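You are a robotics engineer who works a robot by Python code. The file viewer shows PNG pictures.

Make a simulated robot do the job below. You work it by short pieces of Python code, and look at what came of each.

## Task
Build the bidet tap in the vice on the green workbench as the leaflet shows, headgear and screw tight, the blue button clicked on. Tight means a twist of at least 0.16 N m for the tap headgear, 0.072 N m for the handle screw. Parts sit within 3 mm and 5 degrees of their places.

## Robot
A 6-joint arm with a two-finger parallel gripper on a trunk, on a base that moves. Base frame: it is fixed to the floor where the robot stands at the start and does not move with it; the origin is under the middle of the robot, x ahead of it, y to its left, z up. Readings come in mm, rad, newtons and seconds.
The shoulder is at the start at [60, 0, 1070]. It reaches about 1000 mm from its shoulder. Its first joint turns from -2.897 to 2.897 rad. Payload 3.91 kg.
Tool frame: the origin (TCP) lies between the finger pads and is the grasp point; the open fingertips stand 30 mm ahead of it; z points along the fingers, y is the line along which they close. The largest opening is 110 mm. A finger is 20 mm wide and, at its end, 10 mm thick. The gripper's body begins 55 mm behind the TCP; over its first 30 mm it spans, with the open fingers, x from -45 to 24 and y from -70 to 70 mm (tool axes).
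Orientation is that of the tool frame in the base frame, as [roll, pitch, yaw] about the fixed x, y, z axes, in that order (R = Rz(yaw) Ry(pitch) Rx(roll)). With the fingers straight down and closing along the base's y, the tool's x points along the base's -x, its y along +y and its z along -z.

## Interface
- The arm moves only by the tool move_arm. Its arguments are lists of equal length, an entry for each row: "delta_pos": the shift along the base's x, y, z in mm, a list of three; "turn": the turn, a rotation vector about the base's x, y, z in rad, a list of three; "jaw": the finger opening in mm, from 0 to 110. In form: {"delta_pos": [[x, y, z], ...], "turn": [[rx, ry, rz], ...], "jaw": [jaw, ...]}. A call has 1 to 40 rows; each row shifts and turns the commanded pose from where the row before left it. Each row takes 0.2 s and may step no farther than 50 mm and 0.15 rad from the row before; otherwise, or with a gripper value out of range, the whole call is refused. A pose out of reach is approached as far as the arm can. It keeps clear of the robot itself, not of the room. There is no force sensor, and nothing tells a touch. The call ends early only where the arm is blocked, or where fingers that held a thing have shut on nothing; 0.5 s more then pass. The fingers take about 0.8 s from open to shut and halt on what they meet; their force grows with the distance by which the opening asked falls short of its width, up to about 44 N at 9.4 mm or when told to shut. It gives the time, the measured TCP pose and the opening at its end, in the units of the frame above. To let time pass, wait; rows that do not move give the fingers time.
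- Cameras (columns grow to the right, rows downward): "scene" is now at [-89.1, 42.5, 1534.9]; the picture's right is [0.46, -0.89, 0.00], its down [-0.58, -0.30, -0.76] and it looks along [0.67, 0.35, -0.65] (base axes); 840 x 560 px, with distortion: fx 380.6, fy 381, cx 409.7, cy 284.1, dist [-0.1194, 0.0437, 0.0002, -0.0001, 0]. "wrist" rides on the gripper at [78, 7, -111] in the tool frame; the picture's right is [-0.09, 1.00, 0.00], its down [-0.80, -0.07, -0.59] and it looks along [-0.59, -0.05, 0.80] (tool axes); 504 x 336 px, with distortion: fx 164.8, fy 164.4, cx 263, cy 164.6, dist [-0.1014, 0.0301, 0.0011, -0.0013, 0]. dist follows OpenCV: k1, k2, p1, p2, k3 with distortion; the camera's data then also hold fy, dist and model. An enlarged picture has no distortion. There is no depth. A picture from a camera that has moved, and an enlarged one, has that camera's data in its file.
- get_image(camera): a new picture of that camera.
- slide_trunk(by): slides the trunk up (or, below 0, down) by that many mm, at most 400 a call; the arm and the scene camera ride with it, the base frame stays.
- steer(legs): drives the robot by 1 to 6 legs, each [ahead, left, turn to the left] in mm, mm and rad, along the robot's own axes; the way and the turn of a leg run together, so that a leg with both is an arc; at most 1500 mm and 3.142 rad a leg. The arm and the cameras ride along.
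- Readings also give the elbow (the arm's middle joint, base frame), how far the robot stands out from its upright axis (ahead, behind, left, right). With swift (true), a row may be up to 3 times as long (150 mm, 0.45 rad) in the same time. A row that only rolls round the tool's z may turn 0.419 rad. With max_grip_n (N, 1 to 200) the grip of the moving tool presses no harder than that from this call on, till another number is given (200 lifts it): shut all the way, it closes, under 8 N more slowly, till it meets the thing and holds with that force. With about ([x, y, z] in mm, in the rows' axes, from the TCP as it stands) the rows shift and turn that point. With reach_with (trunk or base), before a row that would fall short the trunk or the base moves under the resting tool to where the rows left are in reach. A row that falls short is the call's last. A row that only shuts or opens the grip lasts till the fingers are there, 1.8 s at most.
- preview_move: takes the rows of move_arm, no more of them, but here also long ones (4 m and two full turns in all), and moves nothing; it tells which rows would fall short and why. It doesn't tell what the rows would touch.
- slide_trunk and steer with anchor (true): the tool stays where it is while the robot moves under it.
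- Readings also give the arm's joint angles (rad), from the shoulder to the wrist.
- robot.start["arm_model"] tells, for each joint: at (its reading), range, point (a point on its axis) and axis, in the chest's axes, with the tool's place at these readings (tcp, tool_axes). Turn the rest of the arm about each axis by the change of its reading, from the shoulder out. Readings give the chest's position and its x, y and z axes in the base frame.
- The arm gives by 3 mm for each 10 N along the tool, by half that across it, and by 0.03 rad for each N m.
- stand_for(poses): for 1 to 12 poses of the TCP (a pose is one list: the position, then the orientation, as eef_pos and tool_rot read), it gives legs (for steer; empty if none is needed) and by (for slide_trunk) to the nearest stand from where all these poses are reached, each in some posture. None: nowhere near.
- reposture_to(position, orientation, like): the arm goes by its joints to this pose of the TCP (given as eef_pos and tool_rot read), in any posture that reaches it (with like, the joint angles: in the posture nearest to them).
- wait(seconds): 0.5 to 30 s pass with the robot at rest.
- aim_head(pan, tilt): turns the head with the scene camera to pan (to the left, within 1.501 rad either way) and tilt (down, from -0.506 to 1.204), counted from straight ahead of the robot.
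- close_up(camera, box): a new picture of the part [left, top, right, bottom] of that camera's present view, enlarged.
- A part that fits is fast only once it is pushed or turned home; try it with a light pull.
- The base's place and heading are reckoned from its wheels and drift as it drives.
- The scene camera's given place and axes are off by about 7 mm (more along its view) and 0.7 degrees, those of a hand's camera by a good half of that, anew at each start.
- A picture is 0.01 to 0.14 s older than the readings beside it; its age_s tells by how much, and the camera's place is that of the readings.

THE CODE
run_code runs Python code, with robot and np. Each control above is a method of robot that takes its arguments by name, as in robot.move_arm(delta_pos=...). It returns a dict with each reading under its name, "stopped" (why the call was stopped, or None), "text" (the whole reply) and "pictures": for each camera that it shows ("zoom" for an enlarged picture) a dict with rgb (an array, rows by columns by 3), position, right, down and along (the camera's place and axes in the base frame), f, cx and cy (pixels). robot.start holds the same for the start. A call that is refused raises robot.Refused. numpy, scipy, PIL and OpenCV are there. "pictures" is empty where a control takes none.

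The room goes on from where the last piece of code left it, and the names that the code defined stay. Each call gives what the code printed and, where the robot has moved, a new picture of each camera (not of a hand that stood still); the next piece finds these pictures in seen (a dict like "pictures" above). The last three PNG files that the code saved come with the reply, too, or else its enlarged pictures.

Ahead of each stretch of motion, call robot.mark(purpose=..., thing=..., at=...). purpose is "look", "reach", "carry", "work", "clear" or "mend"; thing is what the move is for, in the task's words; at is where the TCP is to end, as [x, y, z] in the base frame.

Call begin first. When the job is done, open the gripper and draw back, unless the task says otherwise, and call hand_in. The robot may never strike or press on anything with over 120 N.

Request:
begin()

```text
The code runs in /workdir/runs/start0.
time_s: 0.0
eef_pos: [412.2, 75.2, 1243.0]
tool_rot: [-3.141, -0.001, 3.141]
finger_gap: 109.8
joint angles: [-0.396, 0.103, 0.0, 1.48, 0.0, 1.559, 0.396]
elbow: [56.2, 0.4, 1500.1]
trunk travel left (down, up): [-485.0, 55.0]
robot x, y, heading: [0.2, -1.4, -0.0]
stands out: [459.0, 280.0, 280.0, 280.0]
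chest position: [-0.0, 0.2, 1069.6]
chest axes: [[1.0, 0.0, -0.0003], [0.0, 1.0, -0.0002], [0.0003, 0.0002, 1.0]]
head pan, tilt: [0.482, 0.707]
at 0 s; pictures: scene, wrist
```

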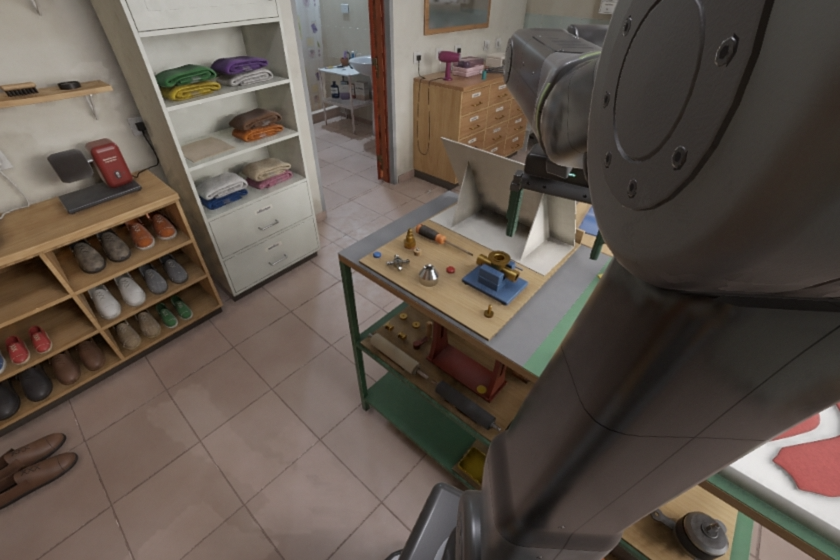

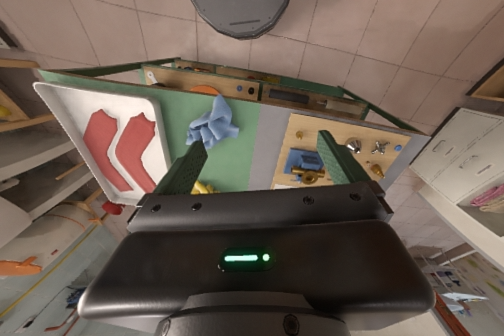

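```python
import json
print({k:(v if k not in('pictures',) else None) for k,v in robot.start.items()})
r=robot.close_up(camera="scene", box=[350,200,550,340])
print(r['text'])
r2=robot.close_up(camera="scene", box=[420,120,620,280])
print({k:v for k,v in r['pictures']['zoom'].items() if k!='rgb'}, r['pictures']['zoom']['rgb'].shape)
```

```text
{'stopped': None, 'text': 'time_s: 0.0\neef_pos: [412.2, 75.2, 1243.0]\ntool_rot: [-3.141, -0.001, 3.141]\nfinger_gap: 109.8\njoint angles: [-0.396, 0.103, 0.0, 1.48, 0.0, 1.559, 0.396]\nelbow: [56.2, 0.4, 1500.1]\ntrunk travel left (down, up): [-485.0, 55.0]\nrobot x, y, heading: [0.2, -1.4, -0.0]\nstands out: [459.0, 280.0, 280.0, 280.0]\nchest position: [-0.0, 0.2, 1069.6]\nchest axes: [[1.0, 0.0, -0.0003], [0.0, 1.0, -0.0002], [0.0003, 0.0002, 1.0]]\nhead pan, tilt: [0.482, 0.707]', 'time_s': 0.0, 'eef_pos': [412.2, 75.2, 1243.0], 'tool_rot': [-3.141, -0.001, 3.141], 'finger_gap': 109.8, 'joint angles': [-0.396, 0.103, 0.0, 1.48, 0.0, 1.559, 0.396], 'elbow': [56.2, 0.4, 1500.1], 'trunk travel left (down, up)': [-485.0, 55.0], 'robot x, y, heading': [0.2, -1.4, -0.0], 'stands out': [459.0, 280.0, 280.0, 280.0], 'chest position': [-0.0, 0.2, 1069.6], 'chest axes': [[1.0, 0.0, -0.0003], [0.0, 1.0, -0.0002], [0.0003, 0.0002, 1.0]], 'head pan, tilt': [0.482, 0.707], 'pictures': None, 'arm_model': {'at': [-0.39654, 0.10315, 0.0, 1.47917, 0.0, 1.55928, 0.39654], 'range': [[-2.86234, 2.86234], [-1.46608, 2.05949], [0.0, 0.0], [0.03491, 2.6529], [-2.86234, 2.86234], [-2.00713, 2.00713], [-3.00197, 3.00197]], 'point': [[59.8, -0.2, -179.9], [59.7, -0.3, 0.1], [71.9, 4.8, 128.5], [54.6, -2.5, 433.0], [160.3, 41.8, 381.7], [411.2, 76.3, 379.0], [411.2, 76.3, 309.0]], 'axis': [[0.0003, 0.0002, -1.0], [-0.3863, 0.9224, 0.0001], [0.0, 0.0,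 0.0], [-0.3863, 0.9224, 0.0001], [0.9223, 0.3862, -0.0112], [-0.3863, 0.9224, 0.0], [0.0003, 0.0002, -1.0]], 'slides': [False, False, False, False, False, False, False], 'tcp': [411.3, 76.3, 174.0], 'tool_axes': [[-1.0, 0.0, -0.0003], [0.0, 1.0, 0.0002], [0.0003, 0.0002, -1.0]]}}
3.95 times; it has an f, cx and cy of its own
{'position': array([ -89.1,   42.5, 1534.9]), 'right': array([ 4.628e-01, -8.865e-01,  1.000e-04]), 'down': array([-0.5756, -0.3006, -0.7605]), 'along': array([ 0.6742,  0.3519, -0.6494]), 'f': 1504.4, 'cx': 255.5, 'cy': 339.3, 'age_s': 0.04} (564, 840, 3)
at 0 s; pictures: 002_zoom.png, 003_zoom.png
```

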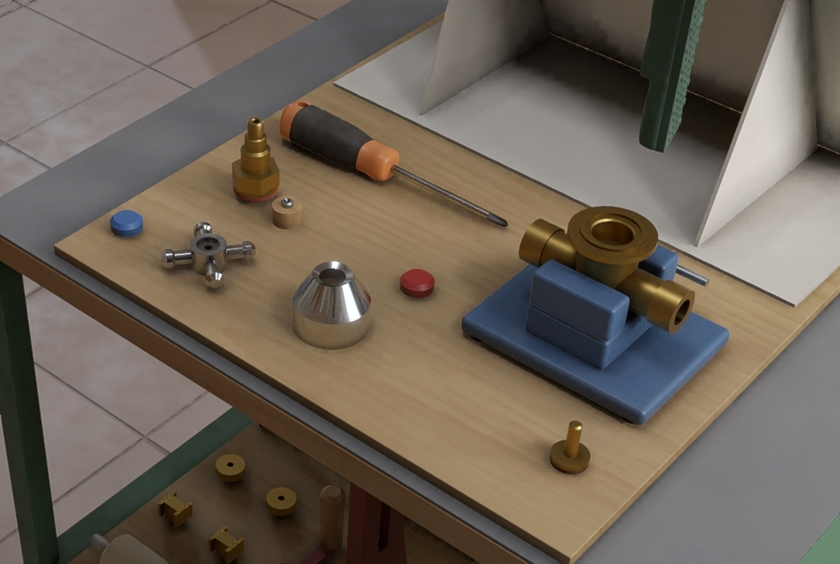

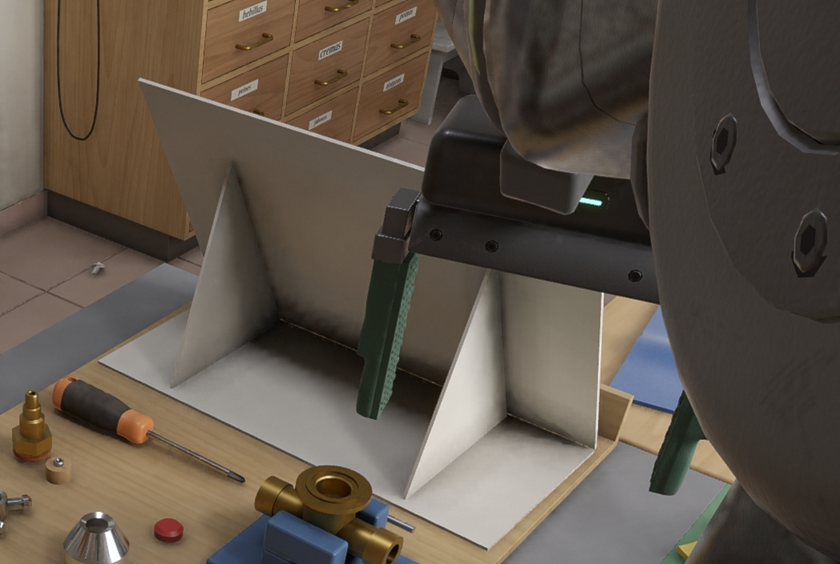

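```python
import cv2, os
from PIL import Image, ImageDraw
from scipy.spatial.transform import Rotation as Rot
def ray(p,u,v):
    if 'dist' in p and p.get('dist') is not None:
        K=np.array([[p['f'],0,p['cx']],[0,p.get('fy',p['f']),p['cy']],[0,0,1.]])
        x,y=cv2.undistortPoints(np.array([[[u,v]]],float),K,np.array(p['dist'],float))[0,0]
    else:
        x=(u-p['cx'])/p['f']; y=(v-p['cy'])/p['f']
    d=x*np.array(p['right'])+y*np.array(p['down'])+np.array(p['along'])
    return np.array(p['position'],float), d/np.linalg.norm(d)
def onz(p,u,v,z):
    o,d=ray(p,u,v); return o+d*(z-o[2])/d[2]
def tri(obs):
    A=np.zeros((3,3));b=np.zeros(3);R=[]
    for p,u,v in obs:
        o,d=ray(p,u,v);M=np.eye(3)-np.outer(d,d);A+=M;b+=M@o;R.append((o,M))
    X=np.linalg.solve(A,b)
    return X,[round(float(np.linalg.norm(M@(X-o))),2) for o,M in R]
def proj(p,X):
    d=np.array(X,float)-np.array(p['position'])
    x=d@np.array(p['right'])/(d@np.array(p['along']));y=d@np.array(p['down'])/(d@np.array(p['along']))
    if 'dist' in p and p.get('dist') is not None:
        k1,k2,p1,p2,k3=p['dist'];r2=x*x+y*y;s=1+k1*r2+k2*r2*r2+k3*r2**3
        x,y=x*s+2*p1*x*y+p2*(r2+2*x*x),y*s+p1*(r2+2*y*y)+2*p2*x*y
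        return np.array([p['cx']+p['f']*x,p['cy']+p.get('fy',p['f'])*y])
    return np.array([p['cx']+p['f']*x,p['cy']+p['f']*y])
def zoom(cam,box):
    return robot.close_up(camera=cam,box=[int(round(b)) for b in box])['pictures']['zoom']
S0=r['pictures']['zoom']; S0b=r2['pictures']['zoom']
W0=zoom('wrist',[270,105,420,205])
print({k:v for k,v in W0.items() if k!='rgb'})
S1=zoom('scene',[360,215,470,290])
S2=zoom('scene',[445,240,555,325])
print({k:v for k,v in robot.start['pictures']['wrist'].items() if k!='rgb'})
```

```text
{'position': array([ 333.8,   83.6, 1355.5]), 'right': array([ 8.830e-02,  9.961e-01, -8.000e-04]), 'down': array([ 0.8008, -0.0705,  0.5948]), 'along': array([ 0.5923, -0.0532, -0.8039]), 'f': 501.0, 'cx': -19.4, 'cy': 198.8, 'age_s': 0.034}
{'position': array([ 333.8,   83.6, 1355.5]), 'right': array([ 8.830e-02,  9.961e-01, -8.000e-04]), 'down': array([ 0.8008, -0.0705,  0.5948]), 'along': array([ 0.5923, -0.0532, -0.8039]), 'f': 164.8, 'cx': 263.0, 'cy': 164.6, 'fy': 164.4, 'dist': array([-0.1014,  0.0301,  0.0011, -0.0013,  0.    ]), 'model': 'radial', 'age_s': 0.034}
at 0 s; pictures: 004_zoom.png, 005_zoom.png, 006_zoom.png
```

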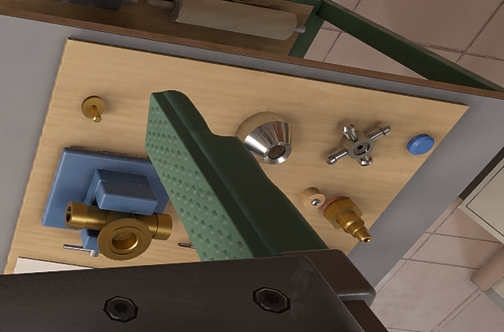

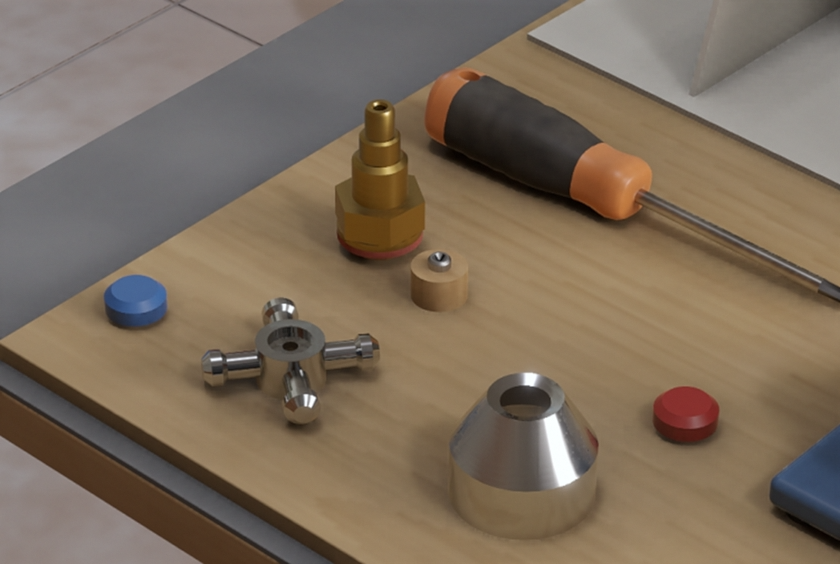

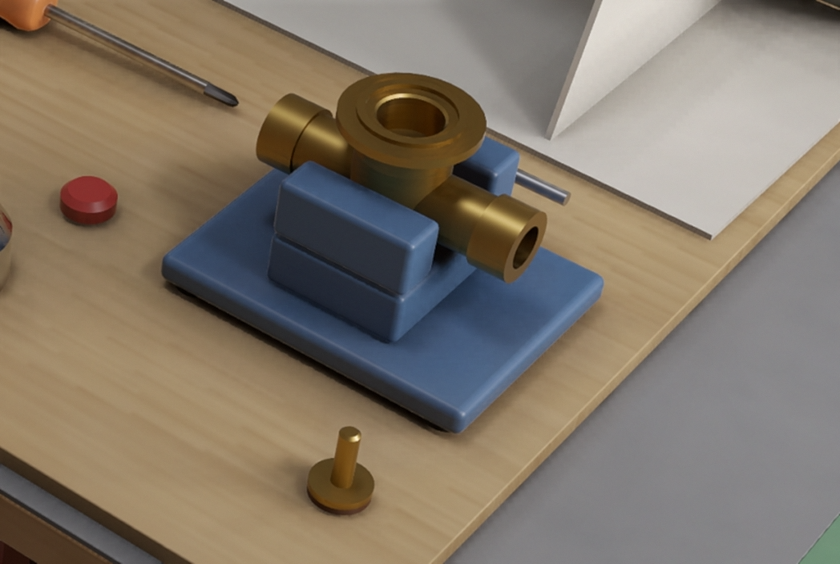

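```python
pts={'board_nl':[(S0,54,246),(W0,469,106)],
'board_nr':[(S0,570,561),(W0,67,40)],
'blue':[(S1,135,294),(W0,423,145)],
'handle':[(S1,291,339),(W0,362,148)],
'screw':[(S1,440,259),(W0,316,202)],
'headtop':[(S1,379,105),(W0,368,240)],
'shroudtop':[(S1,525,396),(W0,278,152)],
'bodytop':[(S2,411,113),(W0,124,241)],
'jumptop':[(S2,350,432),(W0,98,120)],
}
for k,o in pts.items():
    X,e=tri(o);print(k,X.round(1),e)
```

```text
board_nl [610.1 569.3 882.1] [2.91, 2.91]
board_nr [504.6 150.  876.2] [1.67, 1.67]
blue [645.4 529.2 895.7] [3.06, 3.06]
handle [635.1 455.7 907.5] [2.5, 2.5]
screw [700.4 427.4 911.2] [2.84, 2.84]
headtop [722.  464.8 955.2] [3.37, 3.37]
shroudtop [613.9 352.3 934.2] [1.65, 1.65]
bodytop [661.2 191.2 994.9] [0.44, 0.44]
jumptop [570.7 174.8 918.5] [1.91, 1.91]
at 0 s; pictures: none, as the robot has not moved
```

```python
for n,(u,v) in dict(nl=(99,361),nr=(488,547),fr=(597,448),ribL0=(172,386),ribL1=(279,319),ribR0=(405,497),ribR1=(508,414),boardfr=(633,398)).items():
    print(n,onz(S0b,u,v,882).round(0))
for z in (1000,1050,1080,1100,1120,1150):
    print(z,'topL',onz(S0b,139,79,z).round(0),'ribtop',onz(S0b,232,163,z).round(0))
sc=robot.start['pictures']['scene']; wr=robot.start['pictures']['wrist']
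print('bench corner',onz(sc,338,254,865).round(0), onz(wr,431,137,865).round(0),onz(wr,37,70,865).round(0))
print('bench left far',onz(S0b,166,264,868).round(0))
Z1=zoom('scene',[280,0,620,230])
Z2=zoom('wrist',[0,40,260,230])
```

```text
nl [912. 490. 882.]
nr [795.  85. 882.]
fr [983.  30. 882.]
ribL0 [903. 408. 882.]
ribL1 [1075.  361.  882.]
ribR0 [831. 163. 882.]
ribR1 [1003.  112.  882.]
boardfr [1085.   13.  882.]
1000 topL [1342.  645. 1000.] ribtop [1157.  457. 1000.]
1050 topL [1208.  589. 1050.] ribtop [1041.  418. 1050.]
1080 topL [1128.  555. 1080.] ribtop [ 971.  395. 1080.]
1100 topL [1075.  532. 1100.] ribtop [ 924.  379. 1100.]
1120 topL [1021.  510. 1120.] ribtop [ 878.  364. 1120.]
1150 topL [ 941.  476. 1150.] ribtop [ 808.  340. 1150.]
bench corner [630. 661. 865.] [625. 657. 865.] [ 321. -530.  865.]
bench left far [1161.  523.  868.]
at 0 s; pictures: 007_zoom.png, 008_zoom.png
```

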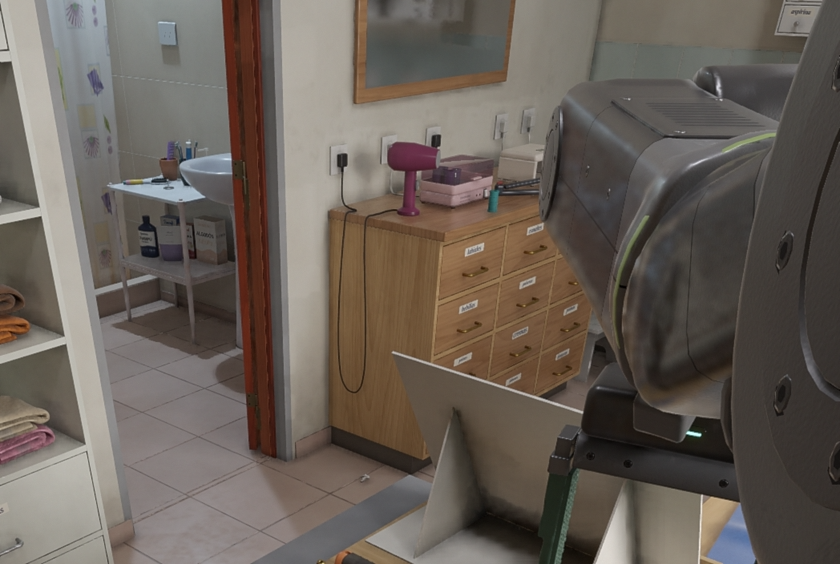

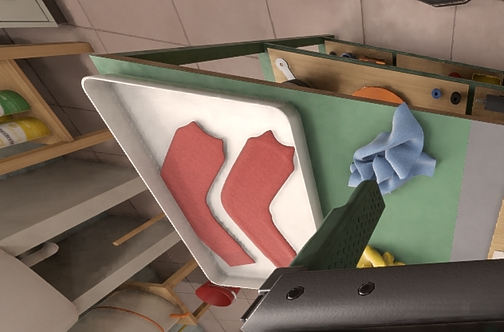

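```python
AM=robot.start['arm_model']
Q0=np.array(AM['at']);PT=np.array(AM['point']);AX=np.array(AM['axis']);RG=np.array(AM['range'])
def fk(q):
    R=np.eye(3);t=np.zeros(3);P=[]
    for i in range(7):
        P.append(R@PT[i]+t)
        if np.linalg.norm(AX[i])<.5: continue
        Ri=Rot.from_rotvec(AX[i]/np.linalg.norm(AX[i])*(q[i]-Q0[i])).as_matrix()
        t=t+R@(PT[i]-Ri@PT[i]);R=R@Ri
    return R@np.array(AM['tcp'])+t, R@np.array(AM['tool_axes']).T, P
from scipy.optimize import least_squares
def ik(p,R,q0,chest,h):
    Rc=Rot.from_euler('z',h).as_matrix();pl=Rc.T@(np.array(p)-chest);Rl=Rc.T@R
    idx=[0,1,3,4,5,6]
    def f(x):
        q=np.zeros(7);q[idx]=x;a,b,_=fk(q)
        return np.r_[a-pl,200*Rot.from_matrix(b@Rl.T).as_rotvec()]
    s=least_squares(f,np.array(q0)[idx]);q=np.zeros(7);q[idx]=s.x
    return q,np.linalg.norm(s.fun)
def Rdown(az):
    x=np.array([np.cos(az),np.sin(az),0]);z=np.array([0,0,-1.]);return np.c_[x,np.cross(z,x),z]
nB=np.array([.969,-.248,0]);tB=np.array([.248,.969,0])
print('leg foot',onz(sc,365,408,0).round(0), onz(sc,365,408,0)@nB, 'edge',[ (onz(S0,u,v,866)@nB).round(0) for u,v in ((0,232),(500,562))])
chest=np.r_[(120*nB+400*tB)[:2],1070];h=1.03;print(chest)
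for p in ([900,260,1260],[920,260,1250],[880,265,1290],[860,270,1320]):
    q,e=ik(p,Rdown(0.0),[1.2,.8,0,.8,0,1.5,2.8],chest,h);print(p,q.round(2),round(e,1))
for p in ([661,191,1030],[571,175,925]):
    q,e=ik(p,Rdown(0.0),[1.2,.8,0,.8,0,1.5,2.8],chest,h);print(p,q.round(2),round(e,1))
```

```text
leg foot [643. 654.   0.] 460.87768836751235 edge [np.float64(450.0), np.float64(433.0)]
[ 215.48  357.84 1070.  ]
[900, 260, 1260] [ 1.16  0.94  0.    0.21 -0.    1.99  3.01] 0.0
[920, 260, 1250] [ 1.15  1.04  0.    0.05 -0.    2.06  3.02] 0.0
[880, 265, 1290] [ 1.15  0.89  0.    0.23 -0.    2.03  3.02] 0.0
[860, 270, 1320] [ 1.15  0.84  0.    0.23 -0.    2.08  3.02] 0.0
[661, 191, 1030] [ 1.37  0.55  0.    1.56 -0.    1.03  2.8 ] 0.0
[571, 175, 925] [ 1.49  0.64  0.    1.85 -0.    0.66  2.68] 0.0
at 0 s; pictures: none, as the robot has not moved
```

```python
robot.mark(purpose="look",thing="leaflet",at=[890,262,1290])
r=robot.steer(legs=[[0,0,1.03],[415,0,0]]);print(r['text'])
r=robot.aim_head(pan=-0.85,tilt=0.8);print(r['text'])
```

```text
time_s: 5.2
eef_pos: [359.7, 734.1, 1243.7]
tool_rot: [3.14, 0.0, -2.121]
finger_gap: 109.8
joint angles: [-0.396, 0.103, 0.0, 1.478, 0.0, 1.56, 0.396]
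elbow: [238.7, 388.5, 1503.3]
trunk travel left (down, up): [-485.0, 55.0]
robot x, y, heading: [212.4, 344.9, 1.022]
stands out: [459.0, 280.0, 280.0, 280.0]
chest position: [210.2, 344.1, 1069.7]
chest axes: [[0.5227, 0.8525, 0.0001], [-0.8525, 0.5227, -0.0002], [-0.0002, 0.0001, 1.0]]
head pan, tilt: [0.482, 0.707]
time_s: 7.1
eef_pos: [360.1, 734.6, 1243.5]
tool_rot: [3.14, 0.0, -2.121]
finger_gap: 109.8
joint angles: [-0.396, 0.103, 0.0, 1.478, 0.0, 1.56, 0.396]
elbow: [238.7, 388.5, 1503.3]
trunk travel left (down, up): [-485.0, 55.0]
robot x, y, heading: [212.4, 344.9, 1.022]
stands out: [459.0, 280.0, 280.0, 280.0]
chest position: [210.4, 344.3, 1069.7]
chest axes: [[0.5227, 0.8525, -0.0002], [-0.8525, 0.5227, -0.0002], [0.0, 0.0003, 1.0]]
head pan, tilt: [-0.85, 0.801]
at 7 s; pictures: scene, wrist
```

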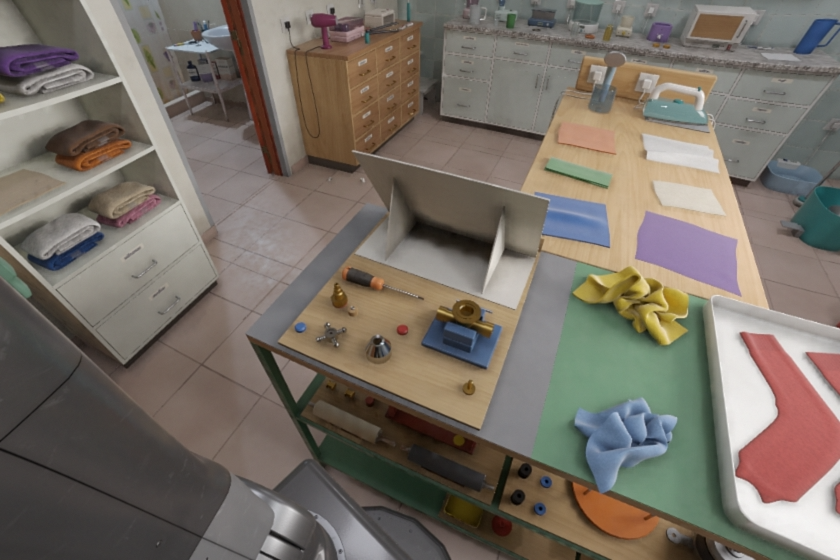

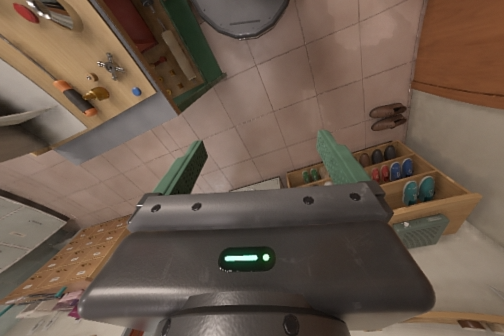

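```python
ST=r
PIC={}
def snap(name,cam,box=None):
    rr=robot.get_image(camera=cam) if box is None else robot.close_up(camera=cam,box=[int(round(b)) for b in box])
    p=dict(rr['pictures'][cam if box is None else 'zoom']);p['cam']=cam
    p['tcp']=np.array(ST['eef_pos']);p['R']=Rot.from_euler('xyz',ST['tool_rot']).as_matrix();p['q']=ST['joint angles'];p['gap']=ST['finger_gap']
    PIC[name]=p;return p
def zat(name,cam,X,mag=6):
    full=robot.get_image(camera=cam)['pictures'][cam];H,W=full['rgb'].shape[:2]
    u,v=proj(full,X);w,h=W/mag/2,H/mag/2
    u=min(max(u,w),W-w);v=min(max(v,h),H-h)
    return snap(name,cam,[u-w,v-h,u+w,v+h])
def save(name,fn=None,scale=1):
    im=Image.fromarray(PIC[name]['rgb'])
    if scale!=1: im=im.resize((int(im.width*scale),int(im.height*scale)),Image.BICUBIC)
    im.save((fn or name)+'.png')
A=snap('A','scene');snap('Aw','wrist')
print({k:v for k,v in A.items() if k!='rgb'})
print('topL',tri([(S0b,139,79),(A,353,151)]))
print('topR',onz(A,549,199,1147))
snap('A_all','scene',[270,240,540,430])
zat('A_vice','scene',[661,191,960]);zat('A_jump','scene',[571,175,900]);zat('A_left','scene',[680,470,910]);zat('A_shroud','scene',[630,360,910]);zat('A_sd','scene',[780,400,895])
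snap('Aw_left','wrist',[40,35,160,125])
save('A_all');save('A_left');save('A_vice')
```

```text
{'position': array([ 205.4,  214.4, 1526.6]), 'right': array([ 1.695e-01, -9.855e-01,  3.000e-04]), 'down': array([-0.7074, -0.1219, -0.6962]), 'along': array([ 0.6862,  0.1178, -0.7178]), 'f': 380.6, 'cx': 409.7, 'cy': 284.1, 'fy': 381.0, 'dist': array([-1.194e-01,  4.370e-02,  2.000e-04, -1.000e-04,  0.000e+00]), 'model': 'radial', 'age_s': 0.038, 'cam': 'scene', 'tcp': array([ 360.1,  734.6, 1243.5]), 'R': array([[-5.22860854e-01, -8.52416966e-01, -1.35760609e-03],
       [-8.52418047e-01,  5.22860191e-01,  8.32735865e-04],
       [-1.08420217e-19,  1.59265292e-03, -9.99998732e-01]]), 'q': [-0.396, 0.103, 0.0, 1.478, 0.0, 1.56, 0.396], 'gap': 109.8}
topL (array([ 888.02455704,  450.18145614, 1171.98371394]), [3.66, 3.66])
topR [ 824.38743118   62.89611377 1147.        ]
at 7 s; pictures: A_all.png, A_left.png, A_vice.png
```

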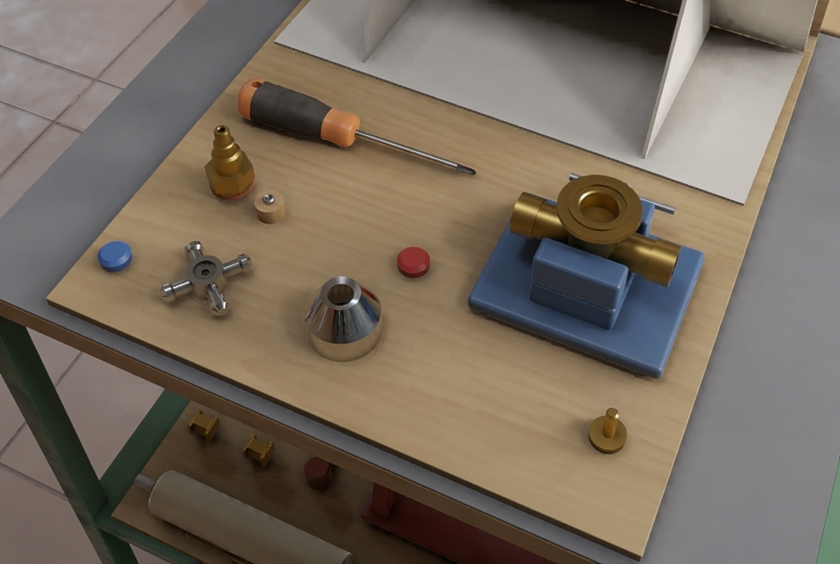

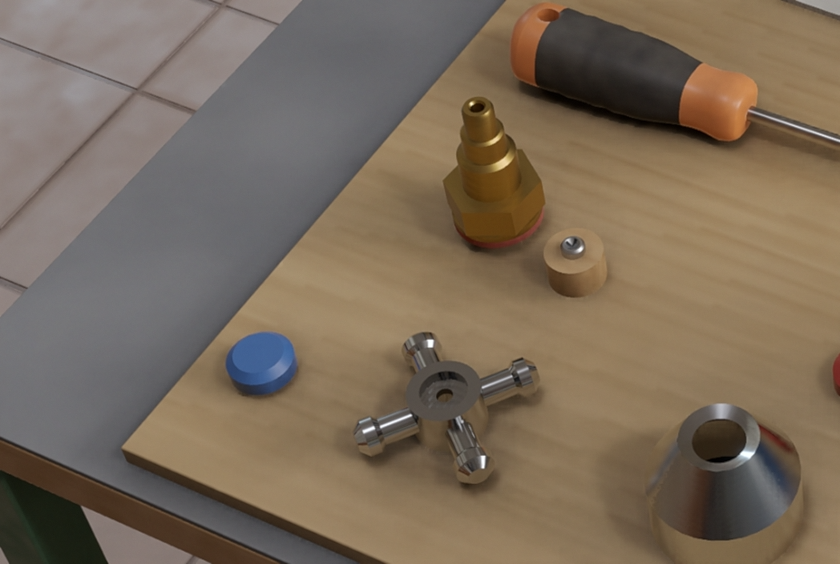

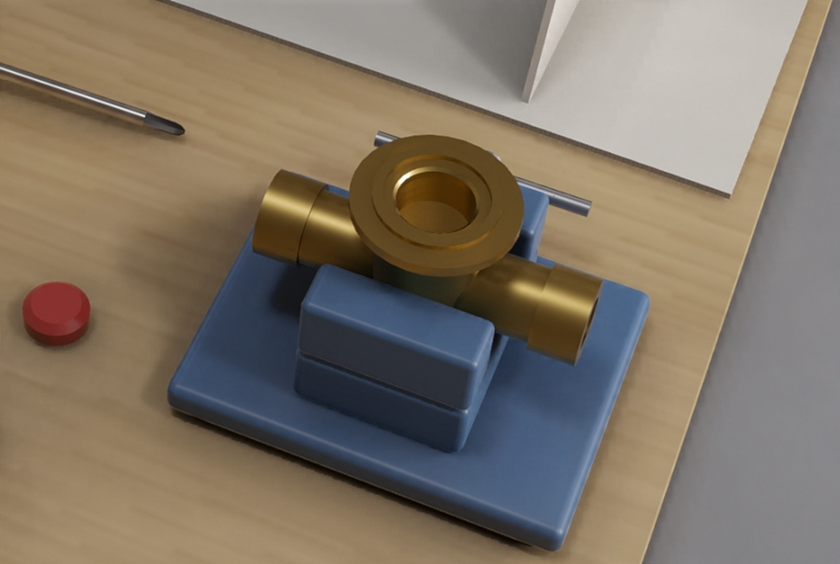

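```python
def Rof(az,tilt=(0,0,0)): return Rot.from_rotvec(np.array(tilt,float)).as_matrix()@Rdown(az)
def cur(): return np.array(ST['eef_pos'],float), Rot.from_euler('xyz',ST['tool_rot']).as_matrix()
CMD=dict(p=cur()[0],R=cur()[1],az=np.arctan2(cur()[1][1,0],cur()[1][0,0])%(2*np.pi),tilt=np.zeros(3),jaw=110.)
def rows_from(poses,jaws):
    p,R=CMD['p'],CMD['R'];dp=[];tu=[]
    for P,Q in poses:
        dp.append([float(x) for x in (P-p)]);tu.append([float(x) for x in Rot.from_matrix(Q@R.T).as_rotvec()]);p,R=P,Q
    return dict(delta_pos=dp,turn=tu,jaw=[float(j) for j in jaws])
def plan(wps,smooth=0):
    """wps: dicts p, az, tilt, jaw, v (mm per row), w (rad per row)"""
    s=dict(CMD);L=[np.r_[s['p'],s['az'],s['tilt']]];J=[]
    for w in wps:
        a=L[-1];b=np.r_[w.get('p',a[:3]),w.get('az',a[3]),w.get('tilt',a[4:])].astype(float)
        ang=np.linalg.norm(b[3:]-a[3:])*(1+0.3*min(1,np.linalg.norm(a[4:])+np.linalg.norm(b[4:]))*(abs(b[3]-a[3])>1e-6)*(np.linalg.norm(b[4:]-a[4:])>1e-6))
        n=max(w.get('n',1),int(np.ceil(np.linalg.norm(b[:3]-a[:3])/w.get('v',42))),int(np.ceil(ang/w.get('w',0.147))))
        j=w.get('jaw',J[-1] if J else s['jaw'])
        for i in range(1,n+1): L.append(a+(b-a)*i/n);J.append(j)
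    L=np.array(L)
    for _ in range(smooth): L[1:-1]=.25*L[:-2]+.5*L[1:-1]+.25*L[2:]
    return L[1:],J
LOG=[]
def report():
    p,R=cur()
    print('t',ST['time_s'],'stopped',ST['stopped'],'| tcp',p,'err',(p-CMD['p']).round(2),'roterr',Rot.from_matrix(R@CMD['R'].T).as_rotvec().round(4),'gap',ST['finger_gap'],'\n  q',ST['joint angles'],'chest',ST['chest position'])
def go(wps,smooth=0,preview=False,**kw):
    global ST
    if isinstance(wps,dict): wps=[wps]
    L,J=plan(wps,smooth)
    if preview:
        rows=rows_from([(l[:3],Rof(l[3],l[4:])) for l in L[:40]],J[:40]);print(len(L),'rows');print(robot.preview_move(**rows)['text']);return
    for k in range(0,len(L),40):
        Lk,Jk=L[k:k+40],J[k:k+40]
        rows=rows_from([(l[:3],Rof(l[3],l[4:])) for l in Lk],Jk)
        ST=robot.move_arm(**rows,**kw);l=Lk[-1]
        CMD.update(p=l[:3].copy(),R=Rof(l[3],l[4:]),az=l[3],tilt=l[4:].copy(),jaw=Jk[-1])
        LOG.append((dict(CMD),{k:v for k,v in ST.items() if k!='pictures'}))
        if ST['stopped']: print(ST['text']);break
    report();return ST
wp=dict(p=[875,262,1305],az=np.radians(4),tilt=[0,-0.16,0])
go(wp,preview=True)
```

```text
30 rows
every row is in reach
at 7 s; pictures: scene, wrist
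```

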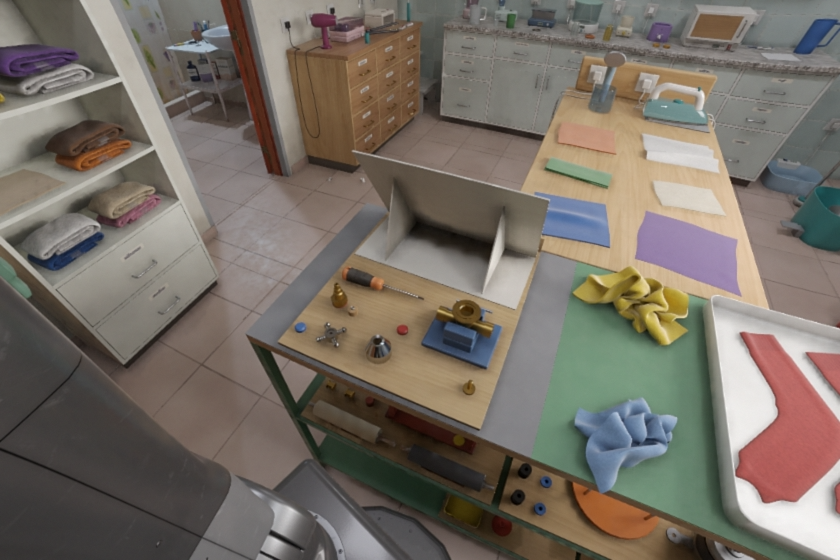

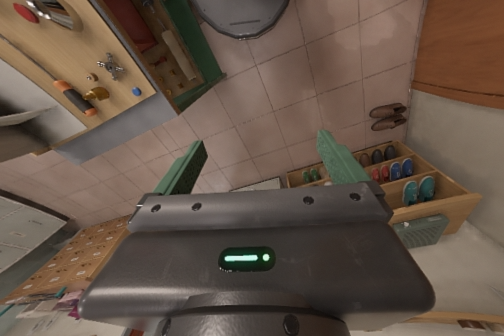

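```python
wp=dict(p=[895,260,1305],az=np.radians(2),tilt=[0,-0.16,0])
print(ik(wp['p'],Rof(wp['az'],wp['tilt']),[1.2,.8,0,.8,0,1.5,2.8],np.array(ST['chest position']),1.021))
robot.mark(purpose="look",thing="leaflet",at=wp['p'])
go(wp)
snap('B','scene');snap('Bw','wrist');save('Bw',scale=2)
```

```text
(array([1.1324985 , 0.83793382, 0.        , 0.27611472, 0.01815928,
       1.86842934, 3.00183267]), np.float64(1.4288729709866488e-11))
t 14.2 stopped None | tcp [ 893.8  261.8 1303.9] err [-1.2  1.8 -1.1] roterr [ 0.0062 -0.0019  0.0026] gap 109.8 
  q [1.131, 0.822, 0.0, 0.302, 0.021, 1.855, 3.004] chest [210.4, 343.0, 1070.4]
at 14 s; pictures: scene, wrist, Bw.png
```

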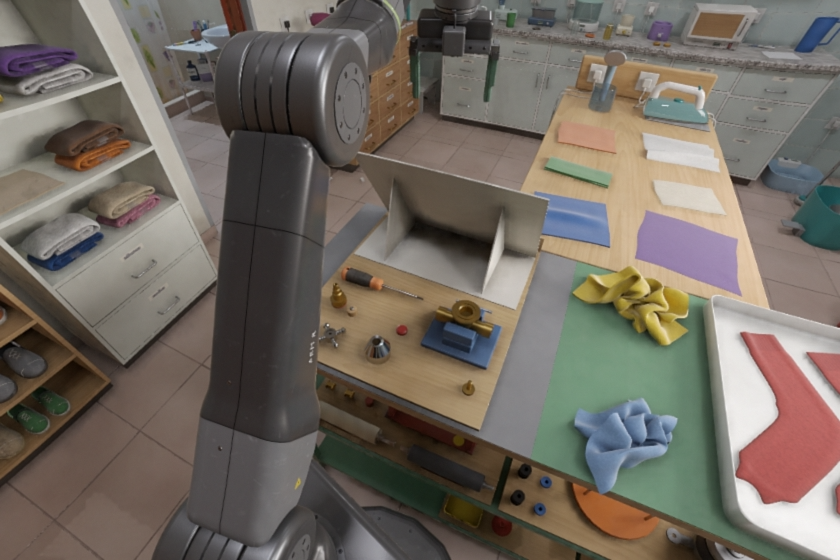

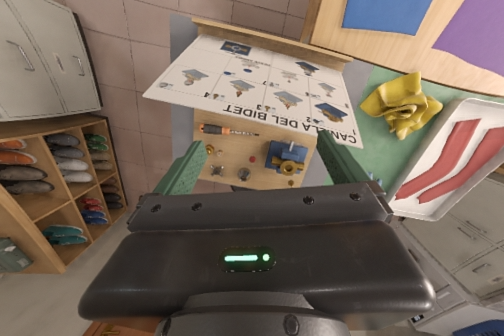

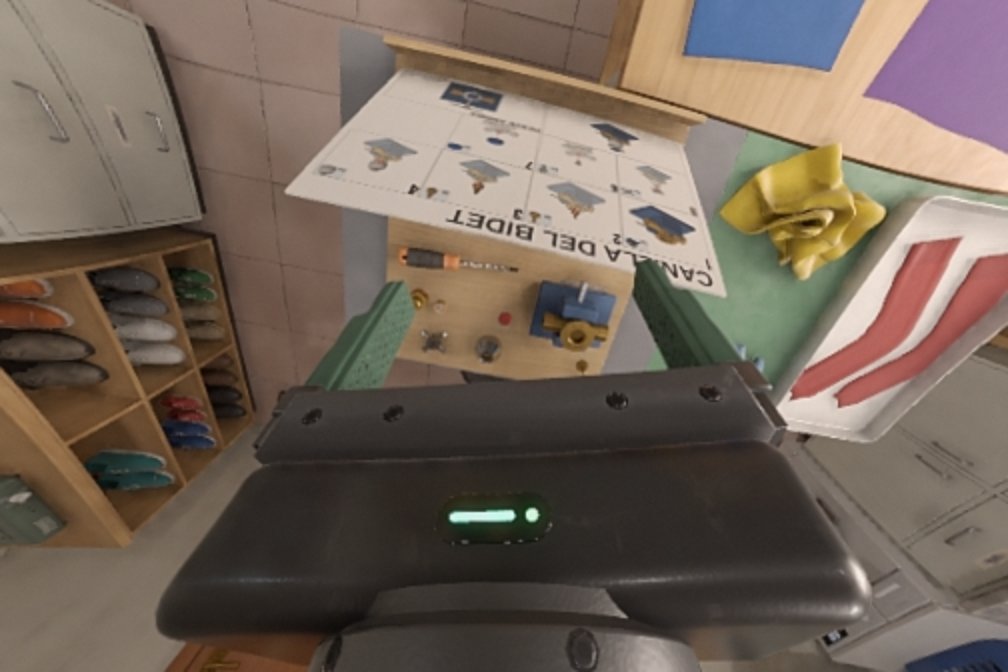

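```python
Bw=PIC['Bw']
tiles=[]
for i,x in enumerate(range(135,330,48)):
    for j,y in enumerate((22,55,88,105)):
        tiles.append(snap(f'L{i}{j}','wrist',[x,y,x+84,y+56]))
cs=[(726,297),(285,191),(400,68),(683,141)]  # TL,TR,BR,BL of page in 2x pic
def norm(p,u,v):
    o,d=ray(p,u,v);return [d@p['right']/(d@p['along']),d@p['down']/(d@p['along'])]
Wd,Hd=1890,1336
Hm=cv2.getPerspectiveTransform(np.float32([[0,0],[Wd,0],[Wd,Hd],[0,Hd]]),np.float32([norm(Bw,u/2,v/2) for u,v in cs]))
acc=np.zeros((Hd,Wd,3));ws=np.zeros((Hd,Wd,1))
for t in tiles:
    K=np.array([[t['f'],0,t['cx']],[0,t['f'],t['cy']],[0,0,1]])
    M=K@Hm
    im=cv2.warpPerspective(t['rgb'].astype(np.float32),M,(Wd,Hd),flags=cv2.WARP_INVERSE_MAP|cv2.INTER_CUBIC)
    h_,w_=t['rgb'].shape[:2];wm=np.outer(np.hanning(h_),np.hanning(w_)).astype(np.float32);wm[:3]=0;wm[-3:]=0;wm[:,:3]=0;wm[:,-3:]=0
    w=cv2.warpPerspective(wm,M,(Wd,Hd),flags=cv2.WARP_INVERSE_MAP)[...,None]
    acc+=im*w;ws+=w
page=np.clip(acc/np.maximum(ws,1e-9),0,255).astype(np.uint8)
Image.fromarray(page).save('page.png')
print([round(t['f']) for t in tiles])
```

```text
[821, 845, 885, 903, 831, 871, 917, 938, 840, 885, 931, 949, 816, 852, 899, 922, 823, 833, 861, 867]
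at 14 s; pictures: page.png
```

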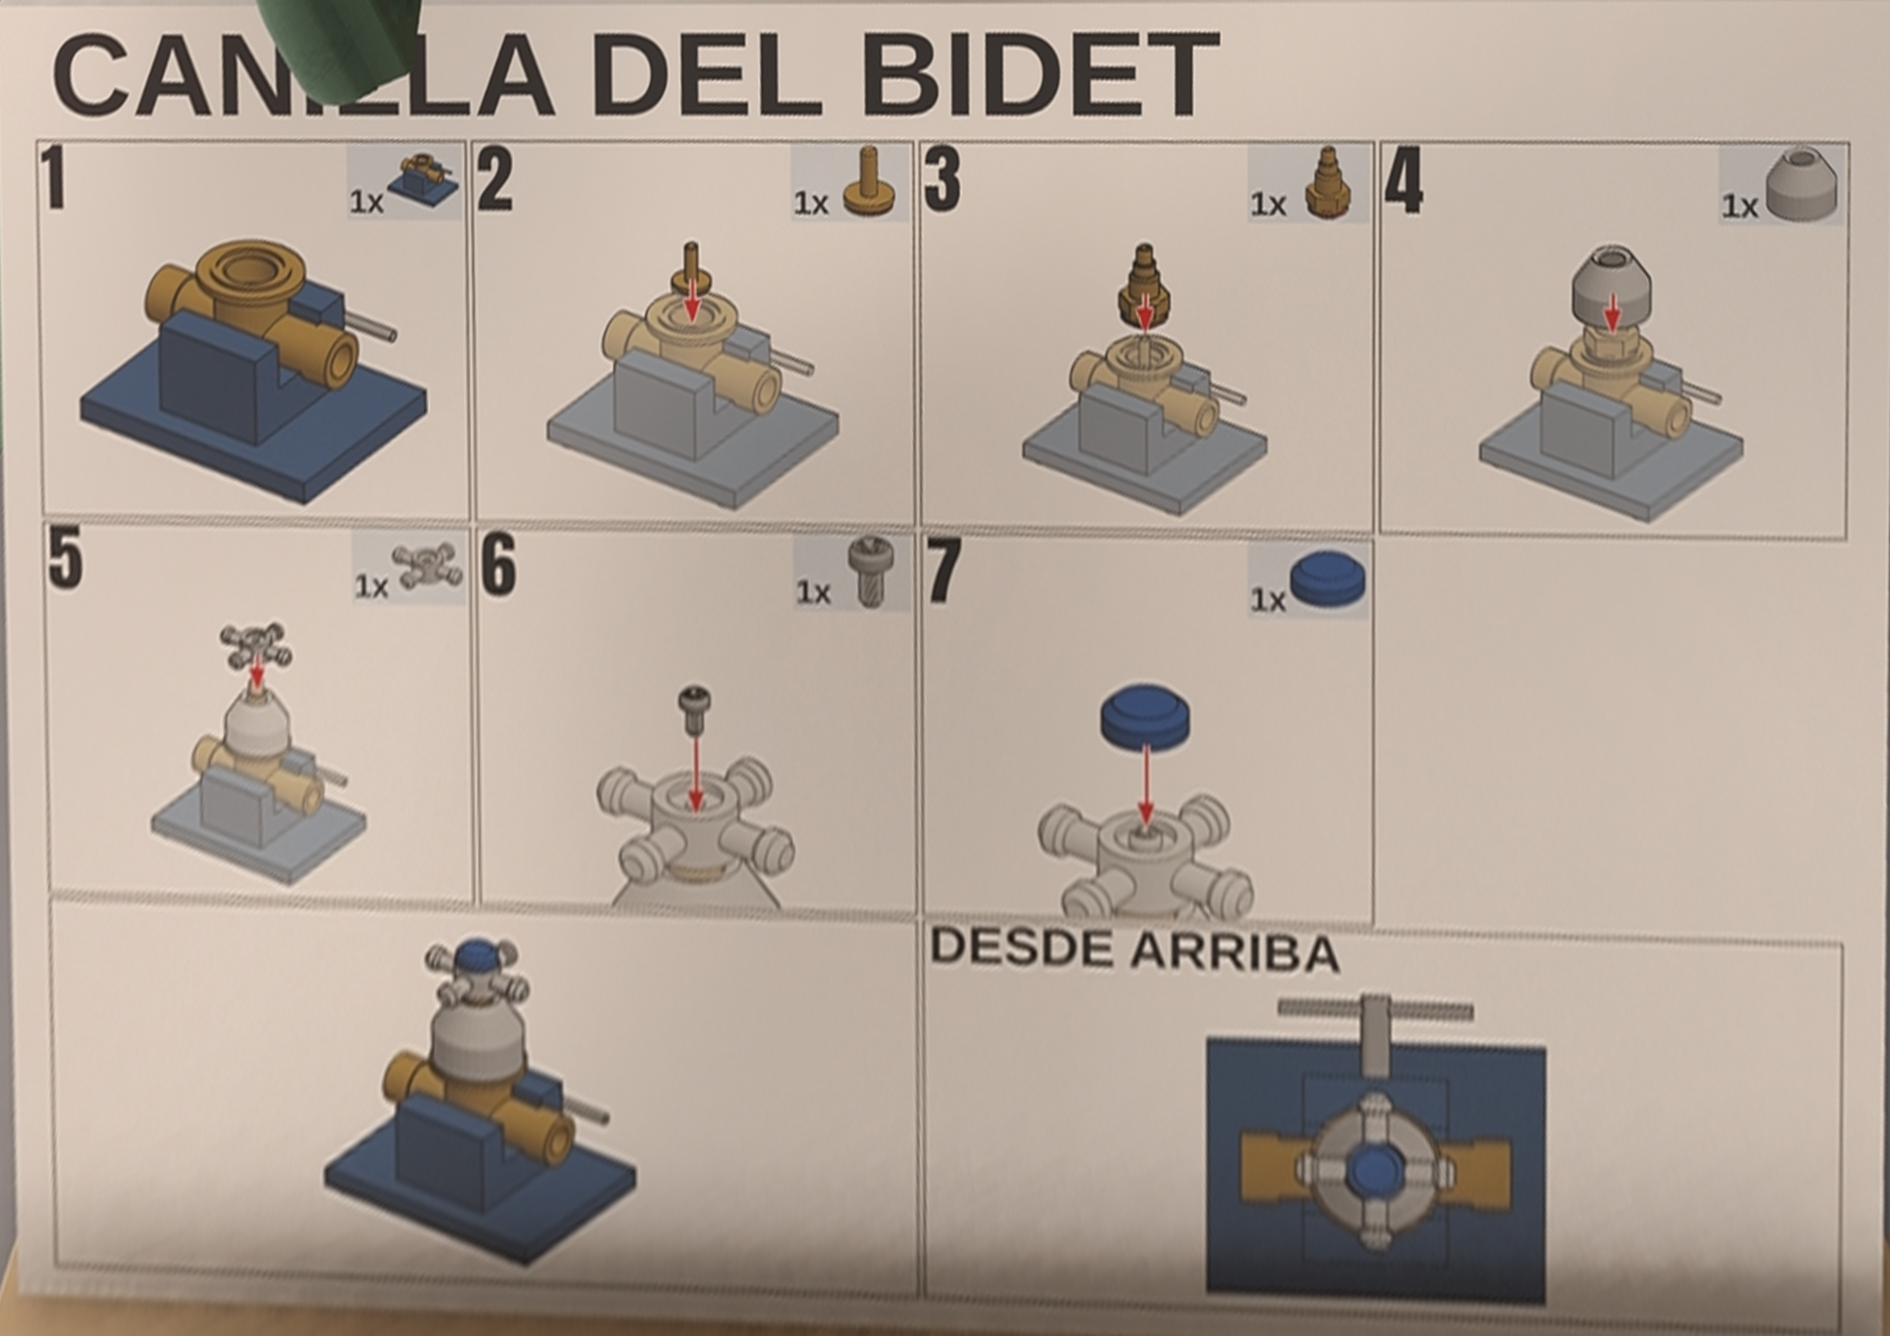

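```python
zat('Bw_vice','wrist',[650,191,950]);zat('Bw_left','wrist',[680,440,900]);zat('Bw_sd','wrist',[760,390,900])
zat('B_vice','scene',[661,191,960]);zat('B_jump','scene',[571,175,900]);zat('B_grip','scene',[894,262,1320]);zat('B_left','scene',[680,420,910])
for k in ('Aw','Aw_left','Bw','Bw_vice','L00'):
    p=PIC[k];C=np.c_[p['right'],p['down'],p['along']]
    print(k,(p['R'].T@(p['position']-p['tcp'])).round(2),(p['R'].T@C).T.round(4).tolist())
for k in ('A','A_vice','B','B_vice'):
    p=PIC[k];print(k,p['position'],p['right'],p['along'],p['f'],p['cx'],p['cy'])
print(ST['text'])
save('Bw_vice',scale=2);save('Bw_left',scale=2);save('B_grip')
```

```text
Aw [  77.54    7.63 -111.69] [[-0.0882, 0.996, 0.0033], [-0.8001, -0.0689, -0.5959], [-0.5934, -0.0553, 0.803]]
Aw_left [  77.54    7.63 -111.69] [[-0.0882, 0.996, 0.0033], [-0.8001, -0.0689, -0.5959], [-0.5934, -0.0553, 0.803]]
Bw [  79.2     6.85 -113.31] [[-0.0889, 0.9961, -0.0036], [-0.8013, -0.0736, -0.5936], [-0.5915, -0.0499, 0.8048]]
Bw_vice [  79.2     6.85 -113.31] [[-0.0889, 0.9961, -0.0036], [-0.8013, -0.0736, -0.5936], [-0.5915, -0.0499, 0.8048]]
L00 [  79.2     6.85 -113.31] [[-0.0889, 0.9961, -0.0036], [-0.8013, -0.0736, -0.5936], [-0.5915, -0.0499, 0.8048]]
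A [ 205.4  214.4 1526.6] [ 1.695e-01 -9.855e-01  3.000e-04] [ 0.6862  0.1178 -0.7178] 380.6 409.7 284.1
A_vice [ 205.4  214.4 1526.6] [ 1.695e-01 -9.855e-01  3.000e-04] [ 0.6862  0.1178 -0.7178] 2243.7 99.1 42.6
B [ 208.4  212.7 1526.5] [ 0.1694 -0.9856 -0.0011] [ 0.6848  0.1185 -0.7191] 380.6 409.7 284.1
B_vice [ 208.4  212.7 1526.5] [ 0.1694 -0.9856 -0.0011] [ 0.6848  0.1185 -0.7191] 2245.2 105.1 39.6
time_s: 14.2
eef_pos: [893.8, 261.8, 1303.9]
tool_rot: [-3.141, -0.162, 0.037]
finger_gap: 109.8
joint angles: [1.131, 0.822, 0.0, 0.302, 0.021, 1.855, 3.004]
elbow: [519.7, 364.0, 1397.4]
joints allow a turn about the tool's z of: [0.0, -5.934]
trunk travel left (down, up): [-485.0, 55.0]
robot x, y, heading: [212.4, 344.9, 1.022]
stands out: [381.0, 280.0, 280.0, 703.0]
chest position: [210.4, 343.0, 1070.4]
chest axes: [[0.5228, 0.8525, -0.0004], [-0.8525, 0.5228, 0.0021], [0.0019, -0.0008, 1.0]]
head pan, tilt: [-0.85, 0.801]
at 14 s; pictures: Bw_vice.png, Bw_left.png, B_grip.png
```

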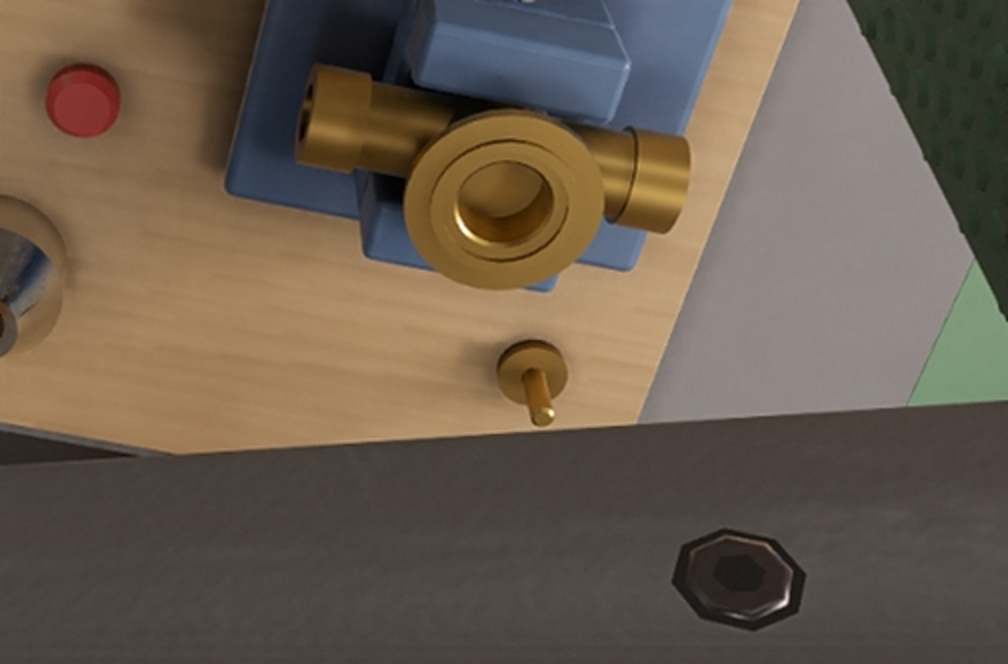

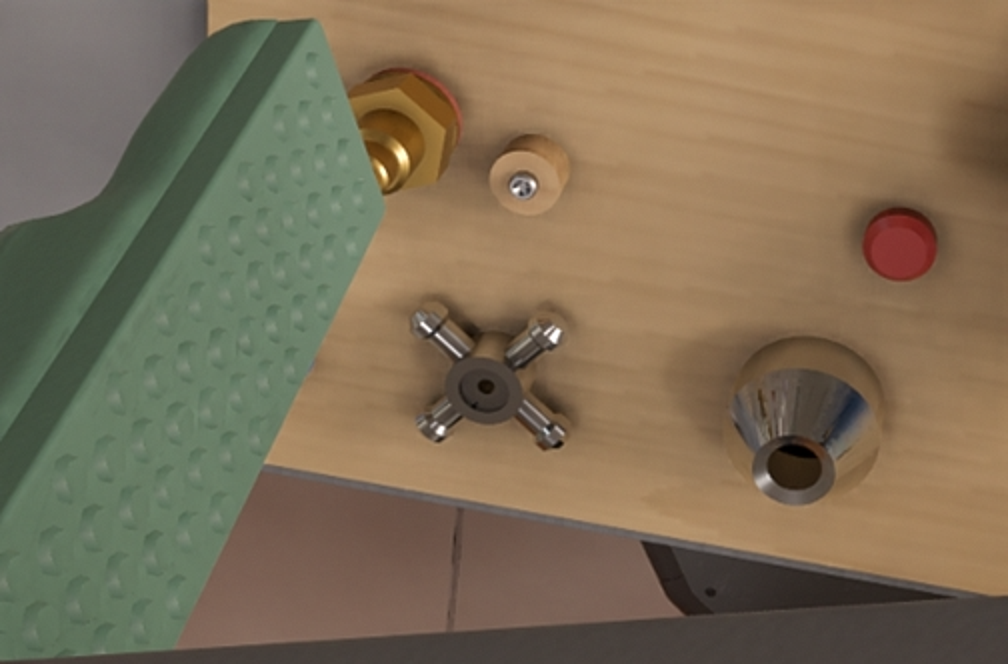

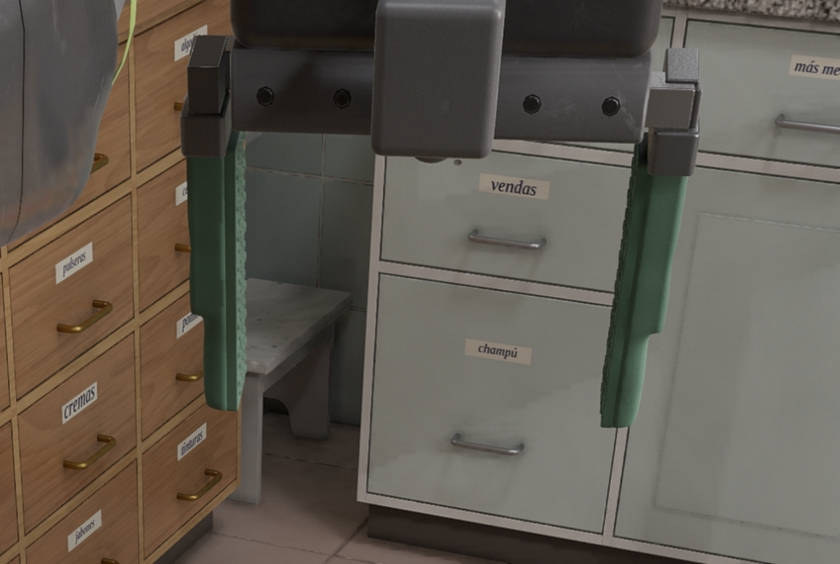

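```python
def fkw(st):
    a,b,_=fk(np.array(st['joint angles']));C=np.array(st['chest axes']).T
    return np.array(st['chest position'])+C@a, C@b
for st,p in ((robot.start,robot.start['pictures']['wrist']),(r,PIC['Aw']),(ST,PIC['Bw'])):
    a,b=fkw(st);C=np.c_[p['right'],p['down'],p['along']]
    print(a.round(1),st['eef_pos'],(b.T@(p['position']-a)).round(2),Rot.from_matrix(b.T@C).as_rotvec().round(4))
save('B_vice');save('B_jump');save('B_left')
```

```text
[ 411.2   76.3 1243.2] [412.2, 75.2, 1243.0] [  77.47    7.31 -112.26] [-0.4817 -0.5273  1.5969]
[ 360.5  734.9 1244.1] [360.1, 734.6, 1243.5] [  77.98    7.7  -111.17] [-0.4808 -0.5287  1.5965]
[ 892.4  260.2 1305.3] [893.8, 261.8, 1303.9] [  80.39    5.51 -111.69] [-0.4815 -0.5248  1.5961]
at 14 s; pictures: B_vice.png, B_jump.png, B_left.png
```

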